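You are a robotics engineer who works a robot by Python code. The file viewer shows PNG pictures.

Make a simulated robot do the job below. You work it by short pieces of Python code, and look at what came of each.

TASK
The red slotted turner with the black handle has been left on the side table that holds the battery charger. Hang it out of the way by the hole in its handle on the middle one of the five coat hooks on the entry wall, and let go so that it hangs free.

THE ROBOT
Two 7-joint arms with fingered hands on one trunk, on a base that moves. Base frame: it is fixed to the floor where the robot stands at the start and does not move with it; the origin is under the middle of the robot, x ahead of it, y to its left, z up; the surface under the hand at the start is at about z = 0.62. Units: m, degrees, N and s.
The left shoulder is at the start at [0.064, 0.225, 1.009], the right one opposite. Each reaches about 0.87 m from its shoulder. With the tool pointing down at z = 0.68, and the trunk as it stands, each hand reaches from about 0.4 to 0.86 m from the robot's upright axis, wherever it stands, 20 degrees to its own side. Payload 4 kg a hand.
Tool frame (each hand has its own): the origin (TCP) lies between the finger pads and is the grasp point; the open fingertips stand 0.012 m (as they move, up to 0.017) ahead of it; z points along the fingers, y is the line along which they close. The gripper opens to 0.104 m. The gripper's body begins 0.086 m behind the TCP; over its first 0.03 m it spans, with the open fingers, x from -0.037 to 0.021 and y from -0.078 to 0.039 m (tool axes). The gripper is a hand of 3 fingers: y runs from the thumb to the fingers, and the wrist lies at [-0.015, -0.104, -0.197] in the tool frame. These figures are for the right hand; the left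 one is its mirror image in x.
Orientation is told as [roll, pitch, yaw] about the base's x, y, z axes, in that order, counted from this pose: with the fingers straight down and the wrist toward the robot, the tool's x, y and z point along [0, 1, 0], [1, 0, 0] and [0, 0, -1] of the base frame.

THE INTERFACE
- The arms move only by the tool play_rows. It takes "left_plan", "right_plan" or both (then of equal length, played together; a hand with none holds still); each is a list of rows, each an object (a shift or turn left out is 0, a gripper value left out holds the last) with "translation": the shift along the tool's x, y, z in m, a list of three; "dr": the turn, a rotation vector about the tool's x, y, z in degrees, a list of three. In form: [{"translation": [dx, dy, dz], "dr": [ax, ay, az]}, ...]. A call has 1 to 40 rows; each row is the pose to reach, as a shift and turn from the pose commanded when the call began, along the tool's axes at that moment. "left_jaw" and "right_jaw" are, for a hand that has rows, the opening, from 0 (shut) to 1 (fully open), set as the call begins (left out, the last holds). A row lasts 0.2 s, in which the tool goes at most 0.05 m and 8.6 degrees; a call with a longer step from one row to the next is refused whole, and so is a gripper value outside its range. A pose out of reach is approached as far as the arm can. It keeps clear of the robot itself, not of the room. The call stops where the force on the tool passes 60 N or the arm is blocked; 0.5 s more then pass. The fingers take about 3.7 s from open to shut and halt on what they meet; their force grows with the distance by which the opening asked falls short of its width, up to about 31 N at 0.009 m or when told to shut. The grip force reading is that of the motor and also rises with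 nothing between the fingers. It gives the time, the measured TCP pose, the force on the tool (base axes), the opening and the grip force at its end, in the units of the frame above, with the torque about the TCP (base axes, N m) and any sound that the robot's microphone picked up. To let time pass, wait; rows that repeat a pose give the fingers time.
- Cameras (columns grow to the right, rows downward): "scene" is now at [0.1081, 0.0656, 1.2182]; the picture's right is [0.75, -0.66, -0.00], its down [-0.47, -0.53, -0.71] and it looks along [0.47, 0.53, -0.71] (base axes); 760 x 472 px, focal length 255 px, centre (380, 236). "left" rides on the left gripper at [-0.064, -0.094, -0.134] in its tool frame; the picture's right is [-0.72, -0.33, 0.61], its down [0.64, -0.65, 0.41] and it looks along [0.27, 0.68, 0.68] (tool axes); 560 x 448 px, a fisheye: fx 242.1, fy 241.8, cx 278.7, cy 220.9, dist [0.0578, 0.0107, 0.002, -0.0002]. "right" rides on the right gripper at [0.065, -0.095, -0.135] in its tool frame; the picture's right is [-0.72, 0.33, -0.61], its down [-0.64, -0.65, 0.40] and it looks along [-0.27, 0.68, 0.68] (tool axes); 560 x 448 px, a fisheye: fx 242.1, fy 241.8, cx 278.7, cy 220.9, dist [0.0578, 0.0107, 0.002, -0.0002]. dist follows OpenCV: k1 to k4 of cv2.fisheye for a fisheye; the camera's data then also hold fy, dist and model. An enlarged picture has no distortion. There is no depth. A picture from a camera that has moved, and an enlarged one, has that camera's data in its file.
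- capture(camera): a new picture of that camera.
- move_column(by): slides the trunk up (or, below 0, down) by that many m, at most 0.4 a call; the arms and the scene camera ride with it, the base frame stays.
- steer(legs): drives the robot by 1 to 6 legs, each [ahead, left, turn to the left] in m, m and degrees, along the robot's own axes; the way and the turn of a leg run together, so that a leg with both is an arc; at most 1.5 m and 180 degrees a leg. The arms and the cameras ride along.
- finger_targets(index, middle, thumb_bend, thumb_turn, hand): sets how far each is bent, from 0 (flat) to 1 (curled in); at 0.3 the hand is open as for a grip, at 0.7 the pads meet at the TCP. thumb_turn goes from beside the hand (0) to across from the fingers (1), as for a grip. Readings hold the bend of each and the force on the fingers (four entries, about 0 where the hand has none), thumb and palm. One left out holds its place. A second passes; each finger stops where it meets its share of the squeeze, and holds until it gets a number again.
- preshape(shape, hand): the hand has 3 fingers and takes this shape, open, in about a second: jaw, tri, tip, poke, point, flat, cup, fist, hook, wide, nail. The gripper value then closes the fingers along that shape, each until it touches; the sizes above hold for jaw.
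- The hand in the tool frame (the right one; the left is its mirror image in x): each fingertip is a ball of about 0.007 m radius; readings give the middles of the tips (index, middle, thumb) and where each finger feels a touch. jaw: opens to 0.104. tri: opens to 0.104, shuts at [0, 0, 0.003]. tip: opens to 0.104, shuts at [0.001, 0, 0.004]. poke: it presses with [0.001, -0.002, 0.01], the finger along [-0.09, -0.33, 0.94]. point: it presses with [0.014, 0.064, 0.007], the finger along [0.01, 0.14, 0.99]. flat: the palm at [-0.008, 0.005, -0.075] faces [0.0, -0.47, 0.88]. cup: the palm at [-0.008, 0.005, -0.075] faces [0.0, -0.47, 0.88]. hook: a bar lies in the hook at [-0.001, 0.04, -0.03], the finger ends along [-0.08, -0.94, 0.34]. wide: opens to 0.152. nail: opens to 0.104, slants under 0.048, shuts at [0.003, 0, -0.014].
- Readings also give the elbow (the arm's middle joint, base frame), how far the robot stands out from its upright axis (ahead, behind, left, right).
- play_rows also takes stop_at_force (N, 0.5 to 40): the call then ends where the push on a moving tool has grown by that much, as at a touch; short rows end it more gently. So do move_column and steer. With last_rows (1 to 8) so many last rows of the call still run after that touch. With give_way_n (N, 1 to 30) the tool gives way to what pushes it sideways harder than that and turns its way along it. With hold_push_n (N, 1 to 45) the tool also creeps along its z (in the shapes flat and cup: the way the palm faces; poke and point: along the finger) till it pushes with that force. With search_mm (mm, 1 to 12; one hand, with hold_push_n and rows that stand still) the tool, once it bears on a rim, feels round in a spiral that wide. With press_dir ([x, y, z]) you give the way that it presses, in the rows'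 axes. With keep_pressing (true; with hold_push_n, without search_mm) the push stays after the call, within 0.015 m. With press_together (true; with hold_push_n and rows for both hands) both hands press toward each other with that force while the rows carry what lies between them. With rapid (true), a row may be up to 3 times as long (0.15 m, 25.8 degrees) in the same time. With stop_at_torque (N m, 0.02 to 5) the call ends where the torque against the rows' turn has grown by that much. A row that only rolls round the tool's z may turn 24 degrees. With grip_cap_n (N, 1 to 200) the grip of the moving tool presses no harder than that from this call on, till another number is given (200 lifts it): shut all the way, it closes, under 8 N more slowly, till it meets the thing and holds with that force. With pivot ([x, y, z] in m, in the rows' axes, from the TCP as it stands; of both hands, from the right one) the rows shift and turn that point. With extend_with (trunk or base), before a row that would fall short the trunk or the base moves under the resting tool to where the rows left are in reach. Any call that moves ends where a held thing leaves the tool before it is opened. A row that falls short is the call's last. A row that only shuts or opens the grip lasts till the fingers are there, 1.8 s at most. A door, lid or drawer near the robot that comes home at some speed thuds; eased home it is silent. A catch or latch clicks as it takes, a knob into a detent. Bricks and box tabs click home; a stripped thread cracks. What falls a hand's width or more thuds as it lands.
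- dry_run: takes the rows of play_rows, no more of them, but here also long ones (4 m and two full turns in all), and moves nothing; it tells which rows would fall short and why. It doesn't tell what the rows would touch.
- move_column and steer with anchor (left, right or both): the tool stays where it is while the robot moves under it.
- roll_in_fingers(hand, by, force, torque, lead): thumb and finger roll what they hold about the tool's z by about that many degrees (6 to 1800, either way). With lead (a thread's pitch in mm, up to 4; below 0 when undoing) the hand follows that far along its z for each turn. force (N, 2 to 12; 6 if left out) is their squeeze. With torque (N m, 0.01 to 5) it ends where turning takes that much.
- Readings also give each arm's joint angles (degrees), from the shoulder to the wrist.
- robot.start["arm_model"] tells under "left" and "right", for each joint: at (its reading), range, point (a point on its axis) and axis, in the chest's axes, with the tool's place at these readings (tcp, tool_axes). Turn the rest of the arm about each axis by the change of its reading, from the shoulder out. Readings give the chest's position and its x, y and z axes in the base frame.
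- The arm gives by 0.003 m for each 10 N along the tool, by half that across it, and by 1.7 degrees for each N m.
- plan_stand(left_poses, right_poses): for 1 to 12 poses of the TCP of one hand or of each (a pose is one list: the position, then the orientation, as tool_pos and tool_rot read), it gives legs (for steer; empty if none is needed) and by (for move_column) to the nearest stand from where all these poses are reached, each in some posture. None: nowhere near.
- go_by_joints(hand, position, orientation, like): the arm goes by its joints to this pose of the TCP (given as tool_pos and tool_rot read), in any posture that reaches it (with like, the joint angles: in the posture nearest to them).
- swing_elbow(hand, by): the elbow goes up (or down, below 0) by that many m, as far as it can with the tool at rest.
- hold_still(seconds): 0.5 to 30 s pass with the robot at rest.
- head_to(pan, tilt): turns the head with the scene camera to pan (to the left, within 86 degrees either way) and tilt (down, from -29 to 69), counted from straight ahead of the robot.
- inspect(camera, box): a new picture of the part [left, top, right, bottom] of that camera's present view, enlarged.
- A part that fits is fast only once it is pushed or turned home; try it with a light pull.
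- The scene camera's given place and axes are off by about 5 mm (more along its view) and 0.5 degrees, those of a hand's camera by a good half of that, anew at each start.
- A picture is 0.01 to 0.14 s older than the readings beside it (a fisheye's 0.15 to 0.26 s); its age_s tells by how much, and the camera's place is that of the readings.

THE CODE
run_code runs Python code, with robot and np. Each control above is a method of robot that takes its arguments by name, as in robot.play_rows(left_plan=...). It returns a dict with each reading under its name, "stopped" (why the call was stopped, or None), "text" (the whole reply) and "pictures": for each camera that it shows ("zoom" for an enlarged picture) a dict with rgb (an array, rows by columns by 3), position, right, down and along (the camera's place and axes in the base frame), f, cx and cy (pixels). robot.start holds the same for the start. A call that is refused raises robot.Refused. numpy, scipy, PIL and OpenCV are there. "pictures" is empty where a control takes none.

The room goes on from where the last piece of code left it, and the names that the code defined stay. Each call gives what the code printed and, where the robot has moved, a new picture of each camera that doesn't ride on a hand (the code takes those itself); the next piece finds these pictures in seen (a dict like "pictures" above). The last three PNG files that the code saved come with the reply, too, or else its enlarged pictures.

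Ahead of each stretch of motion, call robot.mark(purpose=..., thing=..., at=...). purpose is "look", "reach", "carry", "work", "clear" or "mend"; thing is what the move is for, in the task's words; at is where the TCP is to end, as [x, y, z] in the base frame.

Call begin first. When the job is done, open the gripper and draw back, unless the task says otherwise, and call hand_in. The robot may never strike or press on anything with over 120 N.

Request:
begin()

```text
The code runs in /workdir/runs/start0.
clock: 0.0
left_tool_pos: [0.3874, 0.4954, 0.8752]
left_tool_rot: [0.0, 0.1, 0.0]
left_force: [-0.2, 0.2, -0.6]
left_moment: [-0.04, 0.02, -0.01]
left_gripper_width: 0.1038
left_grip_force: 0.1
left_shape: jaw
left_bend: [0.3, 0.3, 0.3, 0.97]
left_finger forces: [0.0, 0.0, 0.1, 0.1, 0.1, 0.0]
left_fingertips: [[-0.0061, 0.0577, 0.0042], [0.0111, 0.0589, 0.0042], [-0.0002, -0.059, 0.0024]]
left_joint angles: [-17.6, 62.9, 48.0, 122.1, 75.7, -90.3, 7.1]
left_elbow: [0.0198, 0.5169, 0.8867]
right_tool_pos: [0.6105, 0.058, 0.8756]
right_tool_rot: [0.0, 0.0, 0.1]
right_force: [0.7, -0.5, 0.7]
right_moment: [0.0, -0.04, 0.02]
right_gripper_width: 0.1036
right_grip_force: 0.0
right_shape: jaw
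right_bend: [0.3, 0.3, 0.3, 0.97]
right_finger forces: [0.0, 0.1, 0.0, 0.0, 0.1, 0.0]
right_fingertips: [[0.006, 0.058, 0.0033], [-0.0104, 0.0591, 0.0041], [0.0004, -0.0591, 0.0015]]
right_joint angles: [65.4, 10.4, -33.6, 90.4, 21.9, -107.5, 52.6]
right_elbow: [0.3866, -0.2016, 0.8991]
trunk travel left (down, up): [-0.423, 0.517]
robot x, y, heading: [-0.0007, 0.0034, 0.1]
stands out: [0.686, 0.307, 0.591, 0.301]
chest position: [0.0013, 0.0023, 1.0075]
chest axes: [[1.0, 0.0, -0.002], [0.0, 1.0, -0.0022], [0.002, 0.0022, 1.0]]
head pan, tilt: [48.5, 44.8]
at 0 s; pictures: scene
```

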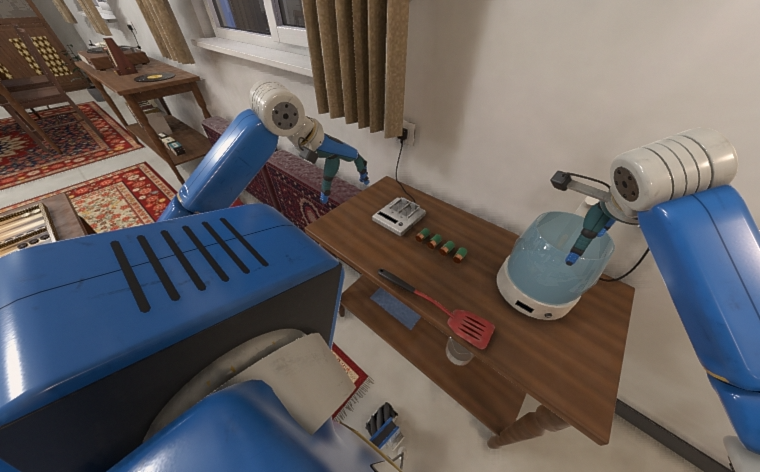

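```python
from PIL import Image
import json
print(robot.start.keys())
print(robot.start["arm_model"])
p=robot.start["pictures"]["scene"]
print({k:(v if k!='rgb' else v.shape) for k,v in p.items()})
S0=p
z=robot.inspect(camera="scene", box=[360,250,510,360])
Z0=z["pictures"]["zoom"]
print({k:(v if k!='rgb' else v.shape) for k,v in Z0.items()})
Image.fromarray(Z0['rgb']).save('z0.png')
cl=robot.capture(camera="left"); cr=robot.capture(camera="right")
L0=cl["pictures"]["left"]; R0=cr["pictures"]["right"]
Image.fromarray(L0['rgb']).save('l0.png');Image.fromarray(R0['rgb']).save('r0.png')
print({k:(v if k!='rgb' else v.shape) for k,v in L0.items()})
print(cl['text'])
```

```text
dict_keys(['stopped', 'text', 'clock', 'left_tool_pos', 'left_tool_rot', 'left_force', 'left_moment', 'left_gripper_width', 'left_grip_force', 'left_shape', 'left_bend', 'left_finger forces', 'left_fingertips', 'left_joint angles', 'left_elbow', 'right_tool_pos', 'right_tool_rot', 'right_force', 'right_moment', 'right_gripper_width', 'right_grip_force', 'right_shape', 'right_bend', 'right_finger forces', 'right_fingertips', 'right_joint angles', 'right_elbow', 'trunk travel left (down, up)', 'robot x, y, heading', 'stands out', 'chest position', 'chest axes', 'head pan, tilt', 'pictures', 'arm_model'])
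{'left': {'at': [-17.62, 62.92, 48.04, 122.14, 75.71, -90.32, 7.12], 'range': [[-66.0, 170.0], [-23.0, 147.0], [-147.0, 147.0], [2.0, 144.0], [-164.0, 164.0], [-115.0, 115.0], [-172.0, 172.0]], 'point': [[0.068, 0.1528, 0.0013], [0.0617, 0.2225, 0.0024], [0.0415, 0.3071, -0.0381], [0.0183, 0.5167, -0.1194], [0.1063, 0.5327, -0.0611], [0.2776, 0.5052, 0.0702], [0.3108, 0.5053, 0.0264]], 'axis': [[0.0006, -0.9547, -0.2976], [0.9537, 0.0901, -0.2871], [0.2105, -0.8816, 0.4225], [0.5654, -0.2428, -0.7883], [-0.7872, 0.1262, -0.6036], [-0.0989, -0.992, -0.0785], [-0.6042, -0.0028, 0.7968]], 'slides': [False, False, False, False, False, False, False], 'tcp': [0.3826, 0.4908, -0.1268], 'tool_axes': [[0.0001, 1.0, 0.0036], [1.0, -0.0001, 0.003], [0.003, 0.0036, -1.0]]}, 'right': {'at': [65.4, 10.39, -33.6, 90.44, 21.86, -107.54, 52.57], 'range': [[-66.0, 170.0], [-23.0, 147.0], [-147.0, 147.0], [2.0, 144.0], [-164.0, 164.0], [-115.0, 115.0], [-172.0, 172.0]], 'point': [[0.068, -0.1572, 0.0007], [0.0867, -0.2237, 0.0121], [0.1735, -0.2245, -0.029], [0.3845, -0.2036, -0.1072], [0.4403, -0.1263, -0.0592], [0.501, 0.0381, 0.0698], [0.5342, 0.0382, 0.0259]], 'axis': [[-0.0006, -0.956, 0.2934], [-0.4146, -0.2668, -0.87], [0.9037, -0.0081, -0.4281], [0.3186, -0.6551, 0.685], [0.279, 0.7555, 0.5928], [0.633, -0.6089, 0.4781], [0.6044, 0.0029, -0.7967]], 'slides': [False, False, False, False, False, False, False], 'tcp': [0.6061, 0.0538, -0.1271], 'tool_axes': [[-0.0007, 1.0, 0.0031], [1.0, 0.0006, 0.0033], [0.0033, 0.0031, -1.0]]}}
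{'position': array([0.1081, 0.0656, 1.2182]), 'right': array([ 7.492e-01, -6.623e-01, -1.000e-04]), 'down': array([-0.4684, -0.5298, -0.707 ]), 'along': array([ 0.4682,  0.5298, -0.7072]), 'f': 255.4, 'cx': 380.0, 'cy': 236.0, 'age_s': 0.03, 'rgb': (472, 760, 3)}
{'position': array([0.1081, 0.0656, 1.2182]), 'right': array([ 7.492e-01, -6.623e-01, -1.000e-04]), 'down': array([-0.4684, -0.5298, -0.707 ]), 'along': array([ 0.4682,  0.5298, -0.7072]), 'f': 1095.9, 'cx': 144.0, 'cy': -60.1, 'age_s': 0.03, 'rgb': (472, 760, 3)}
{'position': array([0.2936, 0.4289, 1.0081]), 'right': array([-0.3266, -0.7206, -0.6116]), 'down': array([-0.6525,  0.6401, -0.4058]), 'along': array([ 0.6838,  0.2664, -0.6792]), 'f': 242.1, 'cx': 278.7, 'cy': 220.9, 'fy': 241.8, 'dist': array([ 0.0578,  0.0107,  0.002 , -0.0002]), 'model': 'fisheye', 'age_s': 0.189, 'rgb': (448, 560, 3)}
taken
at 0 s; pictures: z0.png, l0.png, r0.png
```

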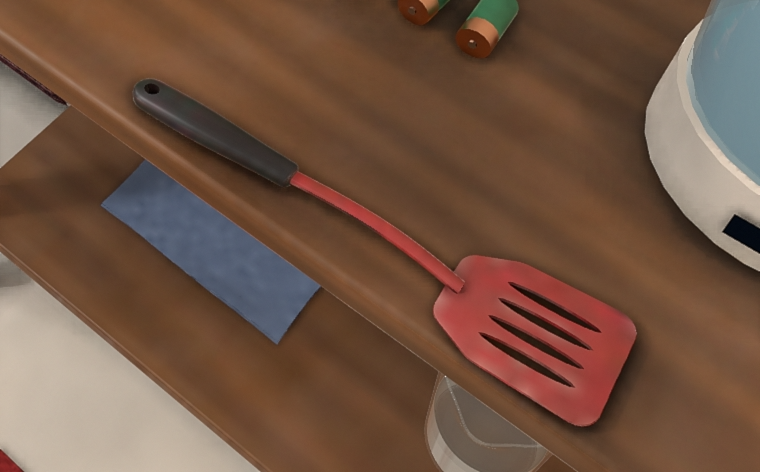

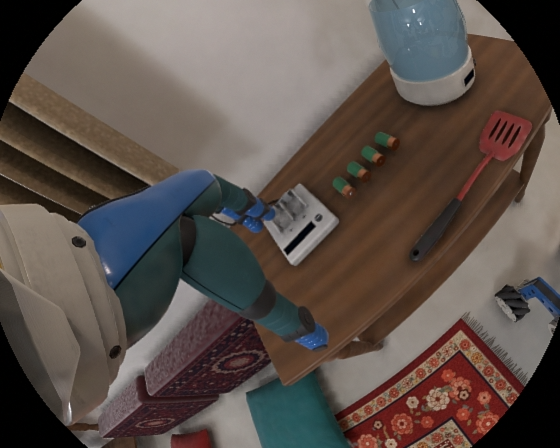

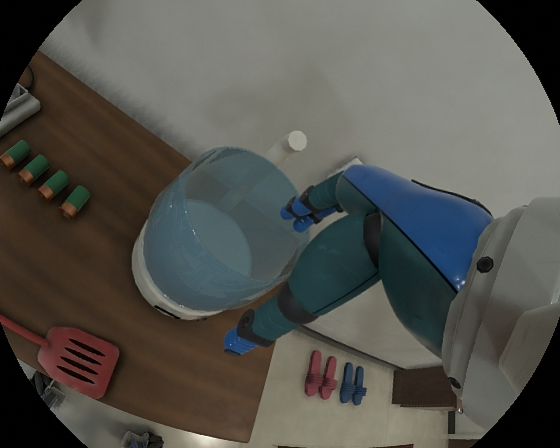

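```python
import cv2
def ray(p,u,v):
    if p.get('model')=='fisheye':
        K=np.array([[p['f'],0,p['cx']],[0,p['fy'],p['cy']],[0,0,1.]])
        x,y=cv2.fisheye.undistortPoints(np.array([[[u,v]]],float),K,np.array(p['dist'],float))[0,0]
    else:
        x=(u-p['cx'])/p['f']; y=(v-p['cy'])/p.get('fy',p['f'])
    d=np.array(p['right'])*x+np.array(p['down'])*y+np.array(p['along'])
    return np.array(p['position'],float), d/np.linalg.norm(d)
def onz(p,u,v,z):
    o,d=ray(p,u,v); return o+d*(z-o[2])/d[2]
def proj(p,X):
    X=np.array(X,float)-p['position']
    c=np.array([X@p['right'],X@p['down'],X@p['along']])
    if p.get('model')=='fisheye':
        K=np.array([[p['f'],0,p['cx']],[0,p['fy'],p['cy']],[0,0,1.]])
        return cv2.fisheye.distortPoints(np.array([[c[:2]/c[2]]]),K,np.array(p['dist'],float))[0,0]
    return np.array([p['cx']+p['f']*c[0]/c[2],p['cy']+p.get('fy',p['f'])*c[1]/c[2]])
def tri(obs):
    A=np.zeros((3,3));b=np.zeros(3);rs=[]
    for p,u,v in obs:
        o,d=ray(p,u,v);M=np.eye(3)-np.outer(d,d);A+=M;b+=M@o;rs.append((o,M))
    X=np.linalg.solve(A,b)
    return X,[round(float(np.linalg.norm(M@(X-o))),4) for o,M in rs]
def save(p,n): Image.fromarray(p['rgb']).save(n)
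def zoom(cam,box,n=None):
    z=robot.inspect(camera=cam,box=[int(b) for b in box])["pictures"]["zoom"]
    if n: save(z,n)
    return z
def meta(p): return {k:(v if k!='rgb' else v.shape) for k,v in p.items()}
np.set_printoptions(precision=4,suppress=True)
Z1=zoom("scene",[370,258,430,298],'z1.png')
ZL1=zoom("left",[385,95,560,275],'zl1.png')
ZL2=zoom("left",[395,190,485,270],'zl2.png')
print(meta(ZL1))
robot.mark(purpose="look",thing="coat hooks on the entry wall",at=robot.start['right_tool_pos'])
r=robot.head_to(pan=-70,tilt=5)
print(r['text'])
```

```text
{'position': array([0.2936, 0.4289, 1.0081]), 'right': array([-0.3266, -0.7206, -0.6116]), 'down': array([-0.6525,  0.6401, -0.4058]), 'along': array([ 0.6838,  0.2664, -0.6792]), 'f': 223.5, 'cx': 80.6, 'cy': 479.1, 'age_s': 0.189, 'rgb': (560, 560, 3)}
clock: 2.4
left_tool_pos: [0.3876, 0.4956, 0.8754]
left_tool_rot: [-0.1, 0.1, 0.0]
left_force: [0.9, 0.1, 0.2]
left_moment: [0.02, -0.02, -0.02]
left_gripper_width: 0.1038
left_grip_force: 0.1
left_shape: jaw
left_bend: [0.3, 0.3, 0.3, 0.97]
left_finger forces: [0.0, 0.0, 0.0, 0.0, 0.0, 0.0]
left_fingertips: [[-0.0061, 0.0577, 0.0042], [0.0111, 0.0589, 0.0042], [-0.0002, -0.059, 0.0024]]
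left_joint angles: [-17.5, 63.0, 48.0, 122.0, 75.8, -90.4, 7.1]
left_elbow: [0.0217, 0.5208, 0.8869]
right_tool_pos: [0.6105, 0.0577, 0.8754]
right_tool_rot: [0.0, 0.1, 0.1]
right_force: [0.2, 0.5, 0.2]
right_moment: [0.02, 0.02, 0.02]
right_gripper_width: 0.1036
right_grip_force: 0.1
right_shape: jaw
right_bend: [0.3, 0.3, 0.3, 0.97]
right_finger forces: [0.0, 0.1, 0.1, 0.1, 0.1, 0.1]
right_fingertips: [[0.006, 0.058, 0.0033], [-0.0104, 0.0591, 0.0041], [0.0004, -0.0591, 0.0015]]
right_joint angles: [65.4, 10.4, -33.6, 90.4, 21.9, -107.6, 52.5]
right_elbow: [0.3866, -0.2016, 0.8991]
trunk travel left (down, up): [-0.423, 0.517]
robot x, y, heading: [-0.0007, 0.0034, 0.1]
stands out: [0.686, 0.307, 0.591, 0.301]
chest position: [0.0013, 0.0023, 1.0075]
chest axes: [[1.0, 0.0, -0.002], [0.0, 1.0, -0.0021], [0.002, 0.0021, 1.0]]
head pan, tilt: [-70.1, 4.9]
at 2 s; pictures: scene, z1.png, zl1.png, zl2.png
```

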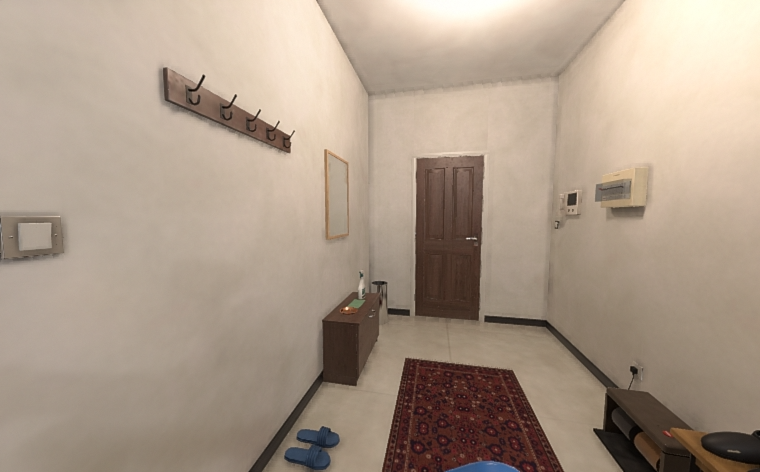

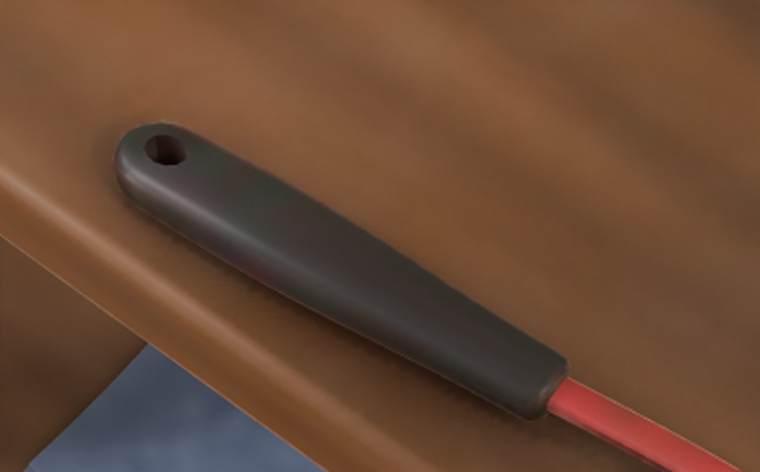

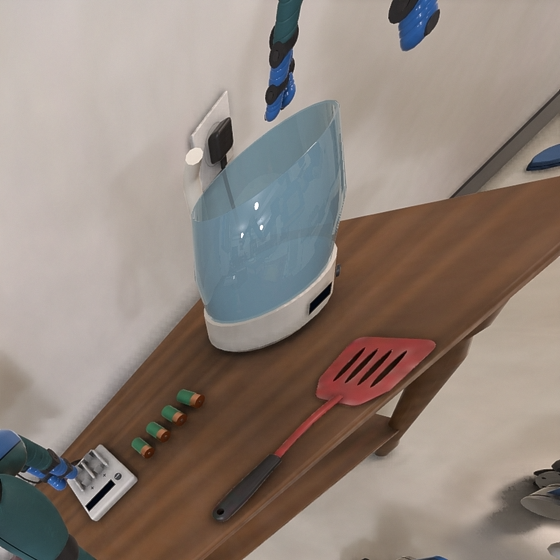

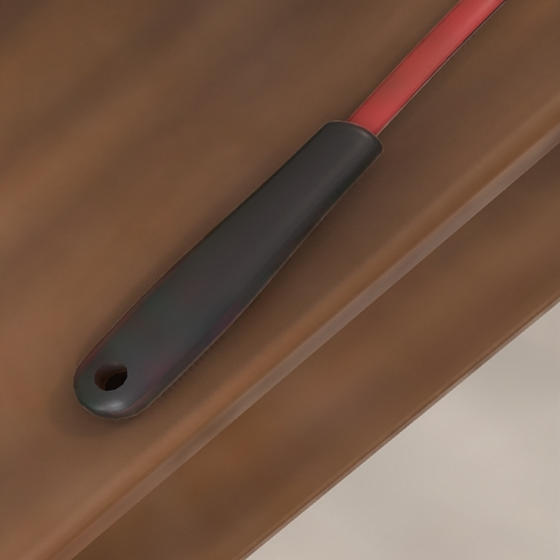

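```python
S1=seen['scene'];print(meta(S1))
H1=zoom("scene",[155,60,310,160],'h1.png')
H2=zoom("scene",[232,100,280,140],'h2.png')
H3=zoom("scene",[165,66,225,112],'h3.png')
print(meta(H2))
print('hole',tri([(Z1,165.5,150),(ZL2,110.5,377.5)]))
print('neck',tri([(Z1,558,390),(ZL2,364,127)]))
print('hole',tri([(Z0,151.5,88.5),(ZL1,219.5,512)]))
print('bladejoin',tri([(Z0,461,287),(ZL1,339,399)]))
print('bladejoin',tri([(Z0,461,287),(ZL1,339,399),(R0,47,343)]))
for q in [(0,235),(330,472)]: print(onz(Z1,*q,0.61))
for q in [(305,230),(388,176),(634,288),(609,443)]: print(onz(S0,*q,0.62))
for q in [(322,382),(258,472),(548,327),(410,316),(615,395),(405,358),(513,370),(357,385)]: print(q,onz(S1,*q,0))
```

```text
{'position': array([ 0.0851, -0.0869,  1.2837]), 'right': array([-0.94  , -0.3412,  0.0026]), 'down': array([-0.0312,  0.0782, -0.9965]), 'along': array([ 0.3398, -0.9367, -0.0841]), 'f': 255.4, 'cx': 380.0, 'cy': 236.0, 'age_s': 0.035, 'rgb': (472, 760, 3)}
{'position': array([ 0.0851, -0.0869,  1.2837]), 'right': array([-0.94  , -0.3412,  0.0026]), 'down': array([-0.0312,  0.0782, -0.9965]), 'along': array([ 0.3398, -0.9367, -0.0841]), 'f': 3013.6, 'cx': 1843.2, 'cy': 1604.8, 'age_s': 0.035, 'rgb': (472, 760, 3)}
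hole (array([0.418 , 0.3999, 0.6249]), [0.0066, 0.0066])
neck (array([0.4386, 0.2891, 0.6261]), [0.0059, 0.0059])
hole (array([0.4187, 0.4008, 0.624 ]), [0.0068, 0.0068])
bladejoin (array([0.462 , 0.1764, 0.6118]), [0.0039, 0.0039])
bladejoin (array([0.4592, 0.1775, 0.6157]), [0.0037, 0.0048, 0.0018])
[0.3708 0.4162 0.61  ]
[0.3854 0.3149 0.61  ]
[0.3326 0.7038 0.62  ]
[0.7733 0.766  0.62  ]
[ 0.8937 -0.1008  0.62  ]
[ 0.4633 -0.165   0.62  ]
(322, 382) [ 1.1355 -1.6848  0.    ]
(258, 472) [ 1.0547 -0.9819  0.    ]
(548, 327) [-0.7649 -3.4125  0.    ]
(410, 316) [ 0.7971 -3.1744  0.    ]
(615, 395) [-0.9106 -2.2846  0.    ]
(405, 358) [ 0.6191 -2.2256  0.    ]
(513, 370) [-0.2669 -2.3622  0.    ]
(357, 385) [ 0.8685 -1.746   0.    ]
at 2 s; pictures: h1.png, h2.png, h3.png
```

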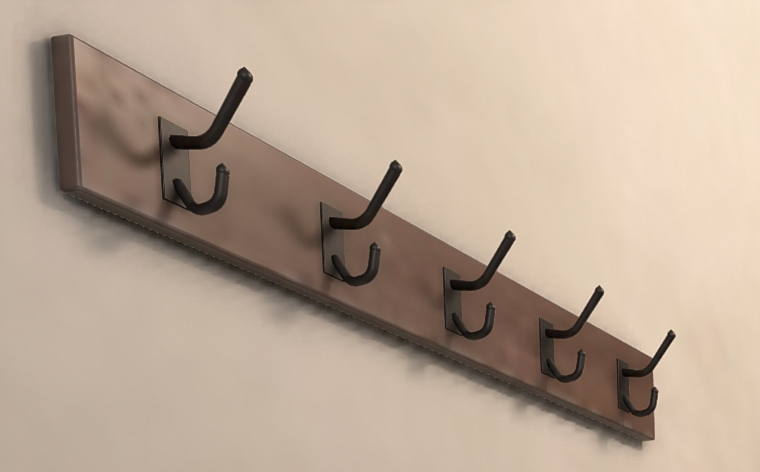

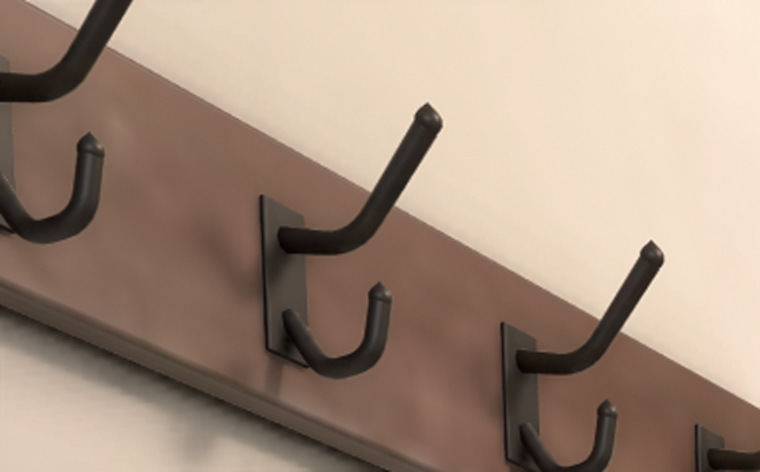

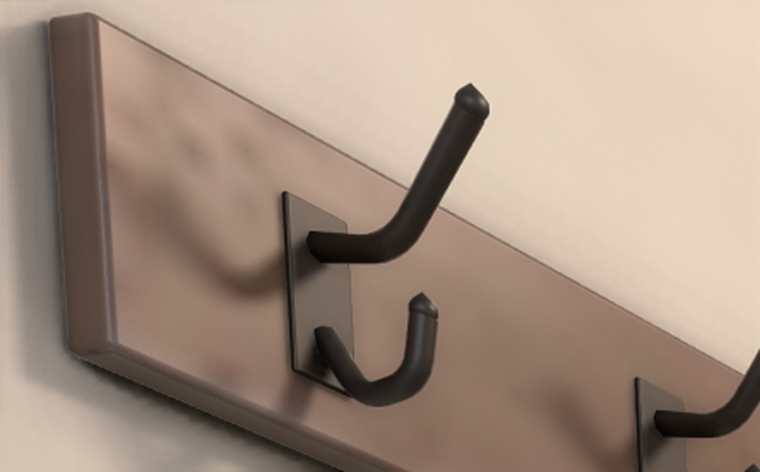

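```python
from scipy.spatial.transform import Rotation as Rot
# wall direction from the row of hook tips
tips=[(245,68),(396,161),(511,231),(600,286),(672,331)]
ds=[ray(H1,*t)[1] for t in tips]; o=H1['position']
P=np.array([o+d*(0.44/d[2]) for d in ds]);print(P, np.diff(P,axis=0))
dd=P[0]-P[-1];ang=np.degrees(np.arctan2(-dd[0],dd[1]));print('wall heading',ang)
a=np.radians(8.0);n=np.array([np.cos(a),np.sin(a),0]);t=np.array([-np.sin(a),np.cos(a),0])
def onplane(p,u,v,N,c):
    o,d=ray(p,u,v);return o+d*(c-o@N)/(d@N)
for name,p,root,pts in [('mid',H2,(287,239),[(428,103),(428,120),(395,180),(368,225),(345,241),(320,241),(290,319),(315,355),(335,368),(365,357),(377,335),(379,298),(379,283)]),
                        ('first',H3,(317,245),[(470,84),(471,104),(430,180),(400,232),(378,248),(350,248),(324,337),(352,378),(375,393),(408,380),(420,355),(423,308),(423,293)])]:
    R_=onplane(p,*root,n,0.89);print(name,R_)
    for q in pts:
        X=onplane(p,*q,t,R_@t);print(q,round((R_-X)@n*1000,1),round((X-R_)[2]*1000,1))
def angd(p,a,b):
    return np.arccos(ray(p,*a)[1]@ray(p,*b)[1])
R_=onplane(H3,317,245,n,0.89);D=np.linalg.norm(R_-o)
print('rod',angd(H3,(350,233),(350,263))*D, angd(H3,(408,335),(437,335))*D,angd(H3,(453,100),(489,108))*D)
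for q in [(145,150),(186,150),(165,135),(165,166)]: print(onz(Z1,*q,0.625))
for q in [(94,378),(127,377),(110,364),(110,391)]: print(onz(ZL2,*q,0.625))
im=Image.fromarray(H3['rgb']).crop((280,60,520,420)).resize((720,1080),Image.BICUBIC);im.save('a.png')
im=Image.fromarray(Z1['rgb']).crop((100,100,260,240)).resize((960,840),Image.BICUBIC);im.point(lambda v:min(255,v*2)).save('b.png')
im=Image.fromarray(ZL2['rgb']).crop((60,320,180,440)).resize((840,840),Image.BICUBIC);im.point(lambda v:min(255,v*2)).save('c.png')
```

```text
[[ 0.8992 -0.6935  1.7237]
 [ 0.9194 -0.8273  1.7237]
 [ 0.9385 -0.9612  1.7237]
 [ 0.959  -1.0957  1.7237]
 [ 0.9808 -1.233   1.7237]] [[ 0.0202 -0.1337  0.    ]
 [ 0.019  -0.134   0.    ]
 [ 0.0205 -0.1345  0.    ]
 [ 0.0218 -0.1373  0.    ]]
wall heading 8.594087249510741
mid [ 1.0379 -0.9905  1.6994]
(428, 103) 62.1 44.4
(428, 120) 61.9 38.3
(395, 180) 47.0 17.9
(368, 225) 34.9 2.6
(345, 241) 24.8 -2.5
(320, 241) 14.1 -1.7
(290, 319) -0.1 -29.2
(315, 355) 10.1 -43.0
(335, 368) 18.5 -48.3
(365, 357) 31.5 -45.1
(377, 335) 37.0 -37.4
(379, 298) 38.4 -24.1
(379, 283) 38.7 -18.7
first [ 0.9988 -0.7121  1.7005]
(470, 84) 63.0 43.8
(471, 104) 63.0 37.6
(430, 180) 45.7 15.9
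(400, 232) 32.9 1.0
(378, 248) 24.0 -3.2
(350, 248) 13.0 -2.2
(324, 337) 0.7 -29.1
(352, 378) 10.8 -42.9
(375, 393) 19.6 -48.4
(408, 380) 32.8 -45.4
(420, 355) 38.1 -38.0
(423, 308) 40.2 -23.4
(423, 293) 40.6 -18.8
rod 0.00900355327891528 0.008300527676826217 0.009817695540583595
[0.407  0.4035 0.625 ]
[0.4145 0.3968 0.625 ]
[0.4137 0.4037 0.625 ]
[0.4075 0.3966 0.625 ]
[0.4277 0.4021 0.625 ]
[0.4218 0.3943 0.625 ]
[0.4285 0.3951 0.625 ]
[0.4211 0.4014 0.625 ]
at 2 s; pictures: a.png, b.png, c.png
```

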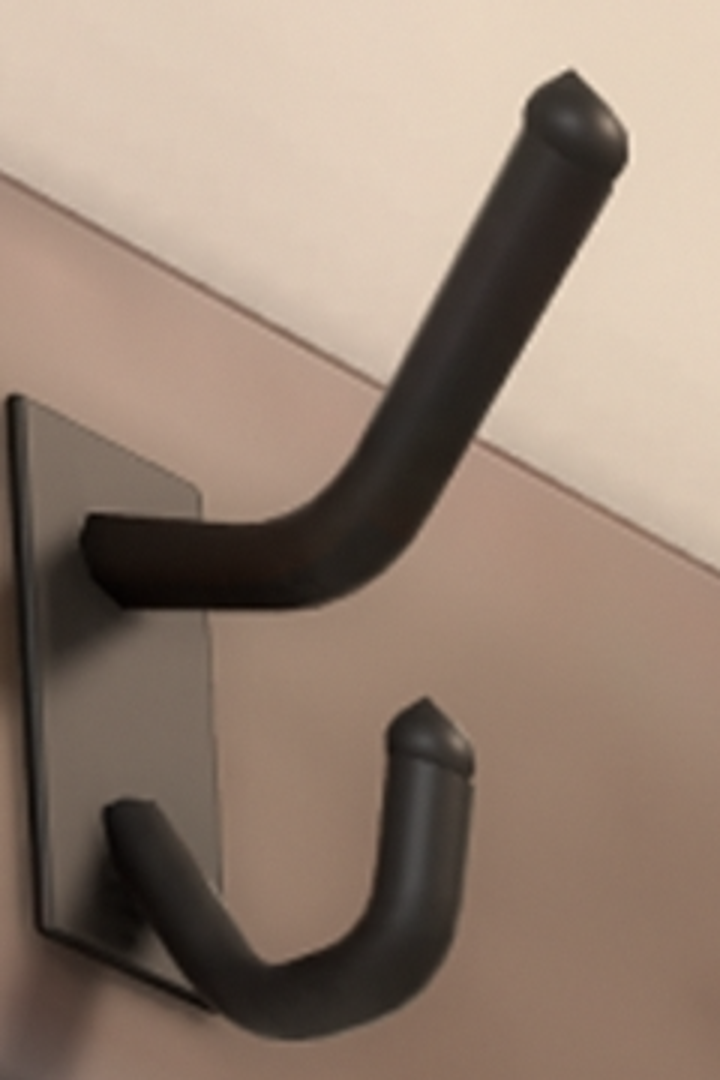

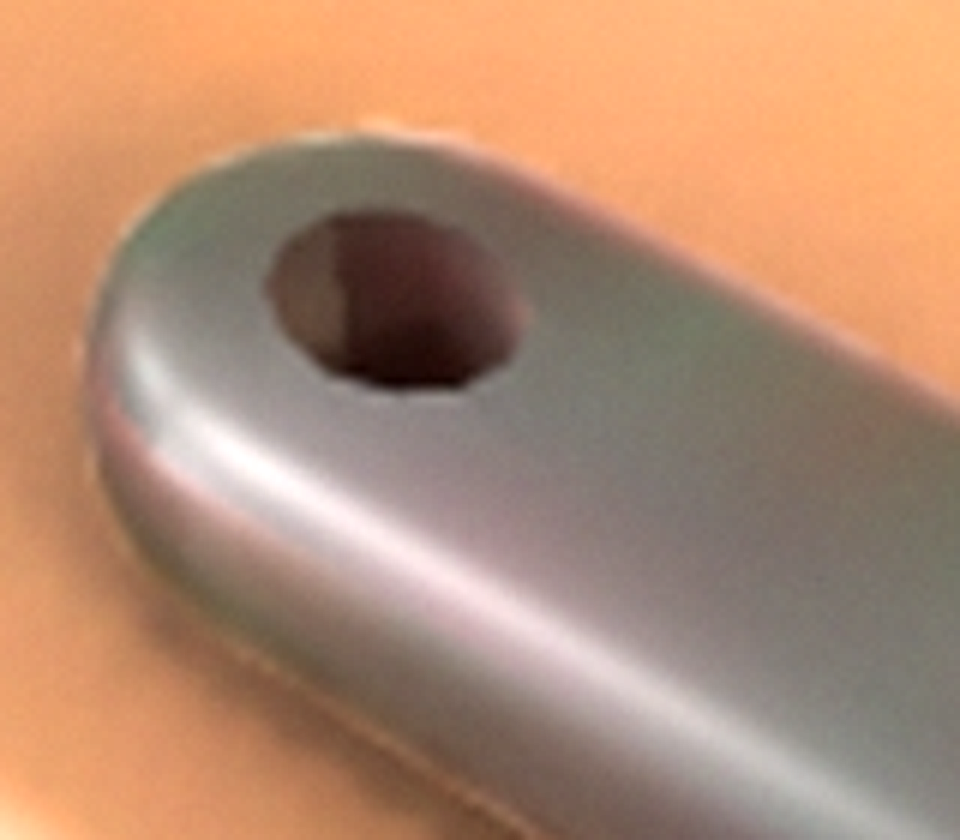

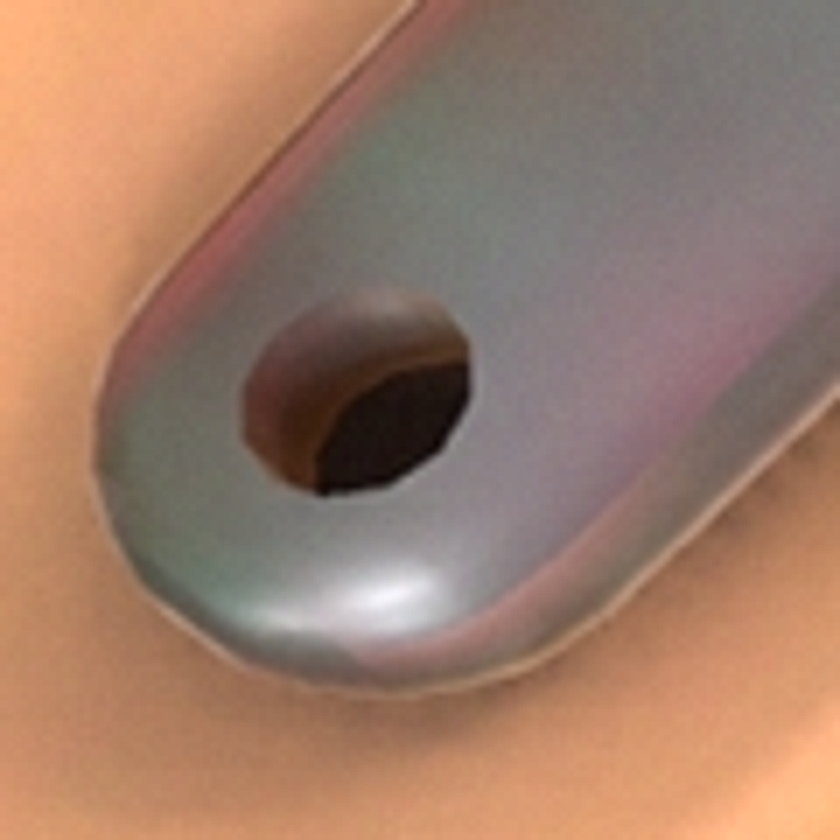

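```python
RZ=np.array([[0,1,0],[1,0,0],[0,0,-1.]]).T
def R_of(rpy): return Rot.from_euler('xyz',rpy,degrees=True).as_matrix()@RZ
def rpy_of(R): return Rot.from_matrix(R@RZ.T).as_euler('xyz',degrees=True)
def pose(r,h='right'): return np.array(r[h+'_tool_pos'],float),R_of(r[h+'_tool_rot'])
def rows_from(p0,Ra,poses):
    return [{"translation":[float(v) for v in Ra.T@(p-p0)],"dr":[float(v) for v in Rot.from_matrix(Ra.T@R).as_rotvec(degrees=True)]} for p,R in poses]
def ease(N):
    s=np.arange(1,N+1)/N
    return 0.5*(1-np.cos(np.pi*s))*0.7+0.3*s
def path(p0,Ra,p1,Rb,N,via=None):
    out=[];rv=Rot.from_matrix(Ra.T@Rb).as_rotvec()
    C=[np.array(p0,float)]+[np.array(v,float) for v in (via or [])]+[np.array(p1,float)]
    for s in ease(N):
        Q=C
        while len(Q)>1: Q=[(1-s)*Q[i]+s*Q[i+1] for i in range(len(Q)-1)]
        out.append((Q[0],Ra@Rot.from_rotvec(rv*s).as_matrix()))
    return out
def brief(r,h='right'):
    for k in ['stopped','clock',h+'_tool_pos',h+'_tool_rot',h+'_force',h+'_moment',h+'_gripper_width',h+'_grip_force',h+'_finger forces',h+'_fingertips',h+'_joint angles',h+'_elbow','robot x, y, heading','chest position']:
        print(k,r.get(k))
last=r
p0,Ra=pose(last)
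print('humid top',tri([(S0,590,202),(R0,297,141),(ZL1,194,157)]))
print('slippers',[onz(R0,*q,0) for q in [(311,395),(316,352),(360,403),(362,368),(275,445),(360,446)]])
ps=path(p0,Ra,[0.432,0.342,0.70],R_of([0,0,10.5]),14,via=[[0.47,0.22,0.90],[0.432,0.33,0.80]])
ps+= [(np.array([0.432,0.342,z]),R_of([0,0,10.5])) for z in (0.66,0.62)]
print(robot.dry_run(right_plan=rows_from(p0,Ra,ps))['text'])
print(robot.plan_stand(right_poses=[[0.432,0.342,0.62,0,0,10.5]])['text'])
AM=robot.start['arm_model']
def fk(h,q):
    m=AM[h];R=np.eye(3);T=np.zeros(3);pts=[]
    for i in range(7):
        pt=np.array(m['point'][i]);ax=np.array(m['axis'][i]);ax=ax/np.linalg.norm(ax)
        pts.append(R@pt+T)
        Ri=Rot.from_rotvec(ax*np.radians(q[i]-m['at'][i])).as_matrix()
        T=R@(pt-Ri@pt)+T;R=R@Ri
    return R@np.array(m['tcp'])+T,R@np.array(m['tool_axes']).T,np.array(pts)
from scipy.optimize import least_squares
def ik(h,p,R,q0,w=0.002):
    rg=np.array(AM[h]['range']);mid=rg.mean(1);hw=(rg[:,1]-rg[:,0])/2
    def f(q):
        pp,RR,_=fk(h,q)
        return np.r_[(pp-p),0.3*Rot.from_matrix(RR@R.T).as_rotvec(),w*((q-mid)/hw)**3]
    s=least_squares(f,np.clip(q0,rg[:,0]+1,rg[:,1]-1),bounds=(rg[:,0],rg[:,1]))
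    return s.x,np.linalg.norm(s.fun[:6])
q,e=ik('right',np.array([0.432,0.342,0.62-1.0075]),R_of([0,0,10.5]),AM['right']['at']);print(q,e,fk('right',q)[2]+[0,0,1.0075])
qg=q
a=np.radians(8.4);n=np.array([np.cos(a),np.sin(a),0]);t=np.array([-np.sin(a),np.cos(a),0]);up=np.array([0,0,1.])
tip=np.array([1.0379,-0.9905,1.6994])-0.063*n+0.043*up
def Rhook(el):
    e=np.radians(el);z=n*np.cos(e)-up*np.sin(e);x=n*np.sin(e)+up*np.cos(e);return np.c_[x,np.cross(z,x),z]
Rh=Rhook(53);ph=tip-0.06*Rh[:,0]-0.01*Rh[:,2];print(tip,ph,rpy_of(Rh))
for bx,by,hd in [(0.35,-0.7,-30),(0.35,-0.65,-45),(0.40,-0.65,-45),(0.4,-0.65,-20),(0.35,-0.75,0),(0.3,-0.8,8),(0.45,-0.62,-60)]:
    Rb=Rot.from_euler('z',hd,degrees=True).as_matrix();c=np.array([bx,by,1.5])
    q,e=ik('right',Rb.T@(ph-c),Rb.T@Rh,qg);print((bx,by,hd),q.round(0),round(e,4),(Rb@fk('right',q)[2][3]+c))
```

```text
humid top (array([0.7646, 0.096 , 0.8741]), [0.0063, 0.0042, 0.0037])
slippers [array([ 0.7147, -0.8901,  0.    ]), array([ 0.9491, -0.8362,  0.    ]), array([ 0.7853, -1.3477,  0.    ]), array([ 1.0136, -1.2947,  0.    ]), array([ 0.4158, -0.764 ,  0.    ]), array([ 0.5179, -1.452 ,  0.    ])]
right hand would fall short: row 10, 11, 12, 13, 14, 15, 16 (row 10: the arm would meet the robot's body; short by 0.029 m and 1.0 degrees; no clear posture reaches the last pose from here; it does with the base 0.071 m ahead and 0.071 to the left; it does with the tool turned by [30.0, 5.0, 0.0] degrees about the base axes; with extend_with the robot looks for a place from which the rows are in reach)
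right fingertips at the last pose, as now bent (base frame): [[0.487, 0.358, 0.619], [0.491, 0.341, 0.618], [0.373, 0.331, 0.62]]
legs: [[0.0, 0.15, 0.0]]
by: 0.0
[ 79.5332 -23.     -89.9956  51.1733  40.134  -69.6641  93.5174] 0.014867065363446738 [[ 0.068  -0.1572  1.0082]
 [ 0.0882 -0.2223  1.0242]
 [ 0.1605 -0.167   0.9935]
 [ 0.3098 -0.0149  0.9182]
 [ 0.337   0.0822  0.8833]
 [ 0.332   0.2904  0.8204]
 [ 0.3644  0.2978  0.7765]]
[ 0.9756 -0.9997  1.7424] [ 0.9222 -1.0076  1.7143] [ 37.    0.  -81.6]
(0.35, -0.7, -30) [131.  37. -85.  66.  83. -89. 119.] 0.0 [ 0.5076 -1.0597  1.7543]
(0.35, -0.65, -45) [128.  16. -73.  41.  78. -83. 103.] 0.0 [ 0.4936 -0.9709  1.7201]
(0.4, -0.65, -45) [130.  29. -77.  62.  83. -84. 112.] 0.0 [ 0.4939 -1.016   1.7437]
(0.4, -0.65, -20) [132.  63. -89.  89.  83. -93. 122.] 0.0 [ 0.5234 -1.0858  1.7521]
(0.35, -0.75, 0) [ 139.   71.  -98.   94.   83. -103.  133.] 0.0 [ 0.5746 -1.1492  1.7577]
(0.3, -0.8, 8) [ 139.   69. -102.   89.   82. -105.  134.] 0.0 [ 0.5827 -1.1568  1.7592]
(0.45, -0.62, -60) [130.  20. -69.  57.  82. -81. 104.] 0.0 [ 0.4875 -0.9724  1.7335]
at 2 s; pictures: scene
```

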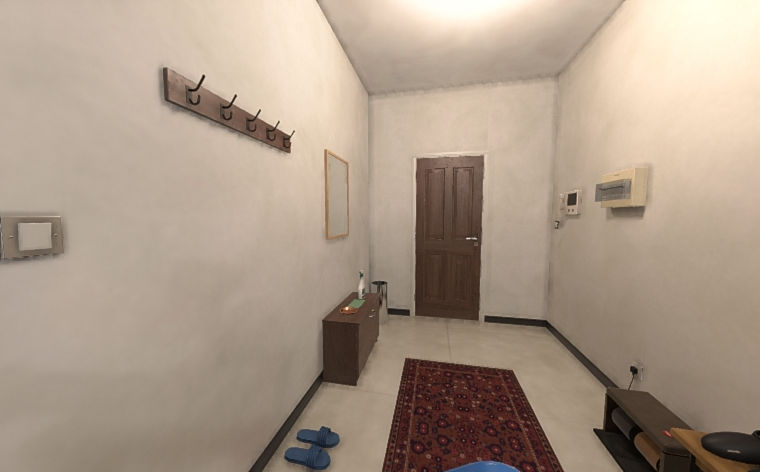

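```python
print('rim',tri([(S0,565,243),(R0,228,228),(ZL1,262,163)]))
print('rug corner',onz(S0,368,377,0),onz(L0,465,318,0),onz(L0,530,385,0),onz(L0,337,412,0))
print('teal',[onz(L0,*q,0.1) for q in [(315,375),(248,393),(345,445)]])
print('legs',onz(S0,492,442,0),onz(S0,343,311,0),onz(L0,380,345,0),onz(L0,519,200,0))
print('wheel',onz(S0,384,415,0.1))
for bx,by,hd in [(0,0.15,0),(-0.02,0.15,20),(-0.03,0.12,22),(-0.04,0.1,25),(-0.04,0.27,8.5),(-0.03,0.2,15)]:
    Rb=Rot.from_euler('z',hd,degrees=True).as_matrix();c=np.array([bx,by,1.0075])
    q,e=ik('right',Rb.T@(np.array([0.432,0.342,0.62])-c),Rb.T@R_of([0,0,10.5]),AM['right']['at']);print((bx,by,hd),q.round(0),round(e,4),(Rb@fk('right',q)[2][3]+c), [(Rb@np.array([0.307,s*0.30,0])+c)[:2] for s in (1,-1)])
```

```text
rim (array([0.6488, 0.091 , 0.8343]), [0.0101, 0.0062, 0.0149])
rug corner [0.3017 0.3635 0.    ] [0.3188 0.3549 0.    ] [-0.003   0.3064  0.    ] [0.2555 0.9714 0.    ]
teal [array([0.426 , 0.9405, 0.1   ]), array([0.4799, 1.3166, 0.1   ]), array([0.1334, 0.9432, 0.1   ])]
legs [ 0.5076 -0.1136  0.    ] [0.4039 0.6917 0.    ] [0.4169 0.6771 0.    ] [ 0.5113 -0.1158  0.    ]
wheel [0.2491 0.2033 0.1   ]
(0, 0.15, 0) [ 71.   3. -90.  89.  31. -82. 100.] 0.0 [ 0.3749 -0.0001  0.8975] [array([0.307, 0.45 ]), array([ 0.307, -0.15 ])]
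(-0.02, 0.15, 20) [ 67.  26. -90. 104.  31. -87. 110.] 0.0 [0.4361 0.0185 0.9097] [array([0.1659, 0.5369]), array([ 0.3711, -0.0269])]
(-0.03, 0.12, 22) [ 69.  24. -89.  99.  32. -85. 110.] 0.0 [0.4286 0.0168 0.9123] [array([0.1423, 0.5132]), array([ 0.367 , -0.0432])]
(-0.04, 0.1, 25) [ 68.  25. -88.  97.  33. -85. 109.] 0.0 [0.4253 0.0162 0.9137] [array([0.1115, 0.5016]), array([ 0.365 , -0.0421])]
(-0.04, 0.27, 8.5) [ 58.  34. -83. 112.  23. -83.  95.] 0.0 [ 0.3602 -0.0059  0.8793] [array([0.2193, 0.6121]), array([0.308 , 0.0187])]
(-0.03, 0.2, 15) [ 64.  29. -87. 108.  27. -86. 104.] 0.0 [0.4089 0.0066 0.8973] [array([0.1889, 0.5692]), array([ 0.3442, -0.0103])]
at 2 s; pictures: none, as the robot has not moved
```

```python
robot.mark(purpose="reach",thing="red slotted turner",at=[0.432,0.342,0.62])
robot.head_to(pan=5,tilt=48)
last=robot.steer(legs=[[0.0,0.15,16]])
print(last['text'])
R1=robot.capture(camera="right")["pictures"]["right"];save(R1,'r1.png')
L1=robot.capture(camera="left")["pictures"]["left"];save(L1,'l1.png')
st1=last
for p in (R1,L1): print(proj(p,[0.42,0.40,0.625]),proj(p,[0.44,0.289,0.625]))
```

```text
clock: 6.1
left_tool_pos: [0.2158, 0.7311, 0.8789]
left_tool_rot: [0.1, 0.1, 15.8]
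left_force: [-0.5, -0.6, 0.4]
left_moment: [0.0, 0.02, -0.01]
left_gripper_width: 0.1038
left_grip_force: 0.1
left_shape: jaw
left_bend: [0.3, 0.3, 0.3, 0.97]
left_finger forces: [0.0, 0.1, 0.0, 0.1, 0.1, 0.0]
left_fingertips: [[-0.0061, 0.0577, 0.0042], [0.0111, 0.0589, 0.0042], [-0.0002, -0.059, 0.0024]]
left_joint angles: [-17.8, 62.2, 48.0, 120.3, 75.9, -89.7, 5.1]
left_elbow: [-0.1442, 0.6515, 0.8834]
right_tool_pos: [0.5494, 0.3705, 0.879]
right_tool_rot: [-0.1, 0.0, 15.9]
right_force: [-0.4, -0.7, 1.0]
right_moment: [-0.01, 0.0, 0.02]
right_gripper_width: 0.1036
right_grip_force: 0.1
right_shape: jaw
right_bend: [0.3, 0.3, 0.3, 0.97]
right_finger forces: [0.0, 0.0, 0.1, 0.1, 0.0, 0.1]
right_fingertips: [[0.006, 0.058, 0.0033], [-0.0104, 0.0591, 0.0041], [0.0004, -0.0591, 0.0015]]
right_joint angles: [66.4, 9.2, -34.4, 88.7, 21.4, -107.4, 52.9]
right_elbow: [0.4044, 0.0676, 0.9019]
trunk travel left (down, up): [-0.423, 0.517]
robot x, y, heading: [-0.0212, 0.1505, 15.8]
stands out: [0.686, 0.344, 0.583, 0.314]
chest position: [-0.0174, 0.139, 1.008]
chest axes: [[0.9619, 0.2734, -0.0017], [-0.2734, 0.9618, 0.0103], [0.0045, -0.0095, 0.9999]]
head pan, tilt: [5.0, 47.9]
[ 96.0133 349.198 ] [160.6866 397.6413]
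[498.3626 125.0698] [535.0582  94.1588]
at 6 s; pictures: scene, r1.png, l1.png
```

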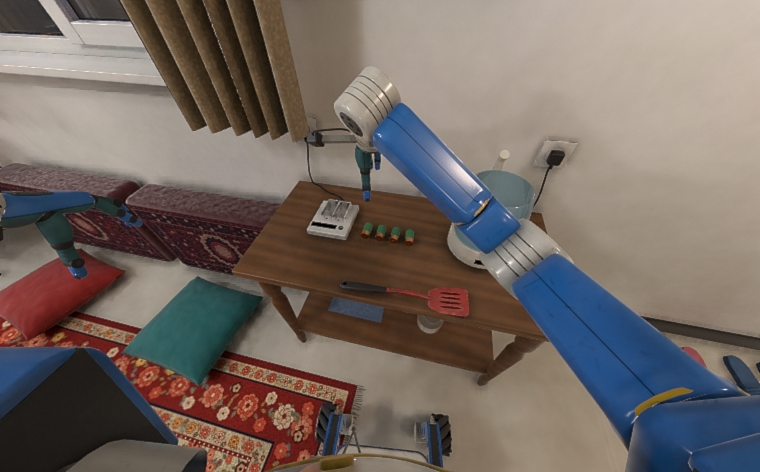

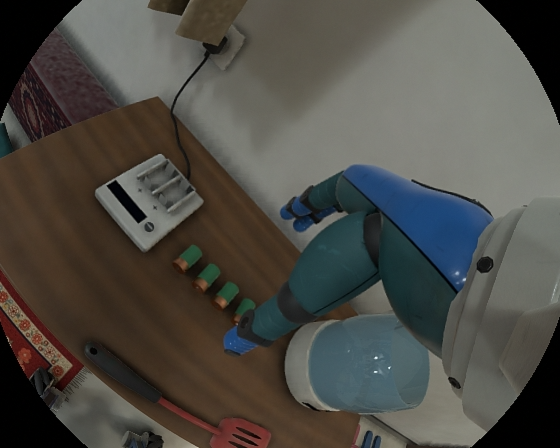

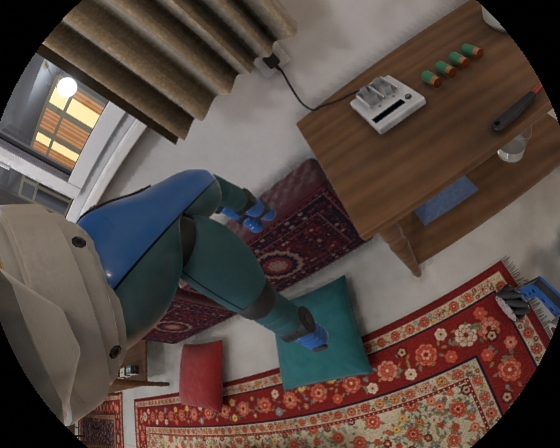

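```python
S2=seen['scene']
ZS2=zoom("scene",[335,268,395,306],'a.png')
ZR1=zoom("right",[75,325,175,420],'b.png')
ZL3=zoom("left",[480,75,548,143],'c.png')
print(meta(ZR1),meta(ZL3))
```

```text
{'position': array([0.4411, 0.4074, 1.0131]), 'right': array([ 0.5117, -0.6012,  0.6137]), 'down': array([-0.4516, -0.7959, -0.4033]), 'along': array([ 0.7309, -0.0709, -0.6788]), 'f': 640.2, 'cx': 864.9, 'cy': -296.8, 'age_s': 0.22, 'rgb': (560, 560, 3)} {'position': array([0.1437, 0.6419, 1.0116]), 'right': array([-0.1186, -0.7821, -0.6118]), 'down': array([-0.8031,  0.4379, -0.404 ]), 'along': array([ 0.5839,  0.4435, -0.6801]), 'f': 323.2, 'cx': -133.4, 'cy': 693.0, 'age_s': 0.197, 'rgb': (560, 560, 3)}
at 6 s; pictures: a.png, b.png, c.png
```

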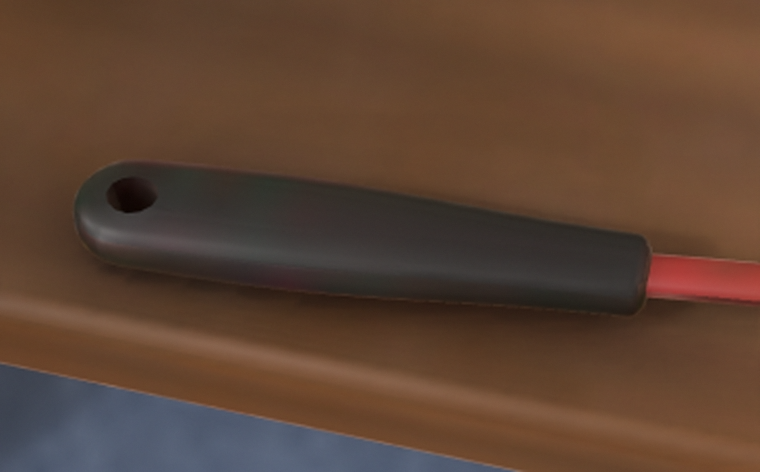

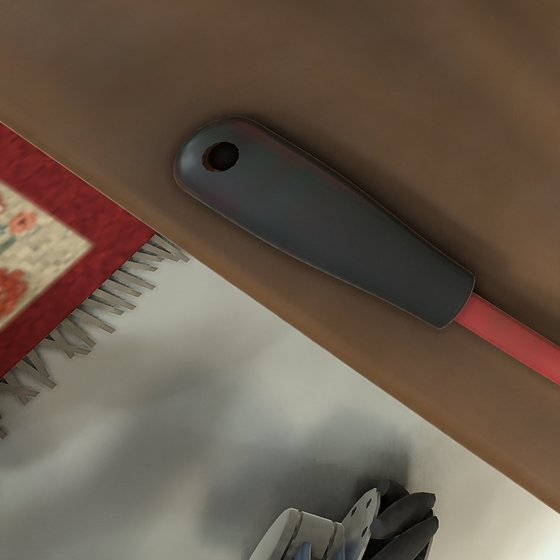

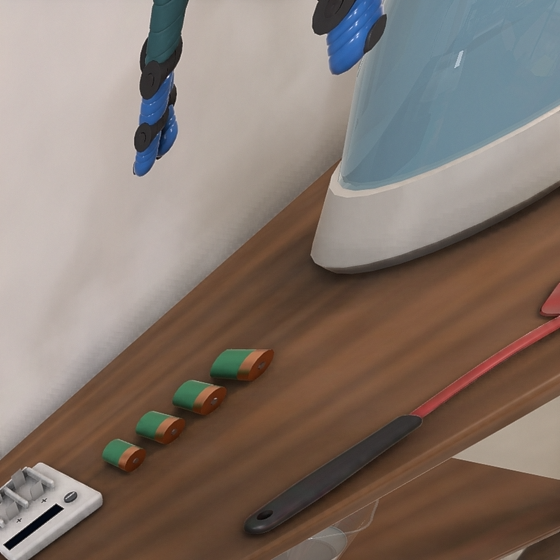

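```python
oh=[(ZR1,220.5,157),(ZL3,265,514),(ZL2,110.5,377.5),(ZS2,131.5,194.5),(Z1,165.5,150)]
on=[(ZR1,464,305),(ZL3,417,412),(ZL2,364,127),(ZS2,650,270),(Z1,558,390)]
for k in (2,3,4,5): print(tri(oh[:k]),tri(on[:k]))
for z in (0.63,):
    print([onz(ZR1,*q,z) for q in [(220.5,157),(464,305),(474,275),(443,329),(330,170),(280,250),(183,143)]])
print(meta(S2))
```

```text
(array([0.4175, 0.4021, 0.6342]), [0.0023, 0.0023]) (array([0.4384, 0.2933, 0.6368]), [0.0016, 0.0016])
(array([0.419 , 0.4008, 0.6343]), [0.0029, 0.0028, 0.0031]) (array([0.4391, 0.2925, 0.637 ]), [0.0018, 0.002, 0.0017])
(array([0.4171, 0.4008, 0.6306]), [0.0013, 0.0041, 0.0058, 0.0081]) (array([0.4378, 0.291 , 0.6322]), [0.0007, 0.0041, 0.0044, 0.0079])
(array([0.4162, 0.4006, 0.6281]), [0.0007, 0.0059, 0.0074, 0.0064, 0.0062]) (array([0.4372, 0.2901, 0.6293]), [0.0005, 0.0062, 0.006, 0.0062, 0.0062])
[array([0.4159, 0.4002, 0.63  ]), array([0.4374, 0.2898, 0.63  ]), array([0.4452, 0.295 , 0.63  ]), array([0.4287, 0.29  , 0.63  ]), array([0.4344, 0.369 , 0.63  ]), array([0.4115, 0.3587, 0.63  ]), array([0.4115, 0.4128, 0.63  ])]
{'position': array([0.1081, 0.1804, 1.2163]), 'right': array([ 0.3565, -0.9342, -0.0105]), 'down': array([-0.6967, -0.2584, -0.6692]), 'along': array([ 0.6225,  0.2459, -0.743 ]), 'f': 255.4, 'cx': 380.0, 'cy': 236.0, 'age_s': 0.038, 'rgb': (472, 760, 3)}
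at 6 s; pictures: none, as the robot has not moved
```

```python
p0,Ra=pose(last)
Rg=R_of([0,0,11])
ps=path(p0,Ra,[0.427,0.352,0.69],Rg,10,via=[[0.44,0.354,0.83]])
d=robot.dry_run(right_plan=rows_from(p0,Ra,ps+[(np.array([0.427,0.352,0.63]),Rg)]));print(d['text'])
if 'fall short' not in d['text']:
    robot.mark(purpose="reach",thing="red slotted turner",at=[0.427,0.352,0.632])
    last=robot.play_rows(right_plan=rows_from(p0,Ra,ps),right_jaw=0.5);brief(last);st2=last
    R2=robot.capture(camera="right")["pictures"]["right"];save(R2,'a.png')
    a_=proj(R2,[0.4175,0.401,0.634]);b_=proj(R2,[0.4385,0.2925,0.637]);print(a_,b_)
    c_=(a_+b_)/2
    ZR2=zoom("right",[c_[0]-85,c_[1]-85,c_[0]+85,c_[1]+85],'b.png')
    ZL4=zoom("left",[480,75,548,143],'c.png')
```

```text
every row is in reach
right fingertips at the last pose, as now bent (base frame): [[0.482, 0.369, 0.626], [0.486, 0.352, 0.625], [0.368, 0.341, 0.627]]
stopped None
clock 9.2
right_tool_pos [0.4264, 0.352, 0.691]
right_tool_rot [0.0, -0.1, 11.1]
right_force [-0.1, -0.4, 0.9]
right_moment [-0.02, 0.03, 0.0]
right_gripper_width 0.0512
right_grip_force 0.1
right_finger forces [0.0, 0.0, 0.0, 0.0, 0.0, 0.1]
right_fingertips [[0.0062, 0.033, 0.0042], [-0.0109, 0.0328, 0.0045], [-0.0002, -0.0346, 0.0033]]
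right_joint angles [47.0, 11.7, -59.8, 104.6, 10.6, -104.6, 77.6]
right_elbow [0.3577, 0.0148, 0.8026]
robot x, y, heading [-0.0211, 0.1501, 15.8]
chest position [-0.0168, 0.1391, 1.0096]
[190.4921 250.0757] [284.7307 317.8427]
at 9 s; pictures: scene, a.png, b.png, c.png
```

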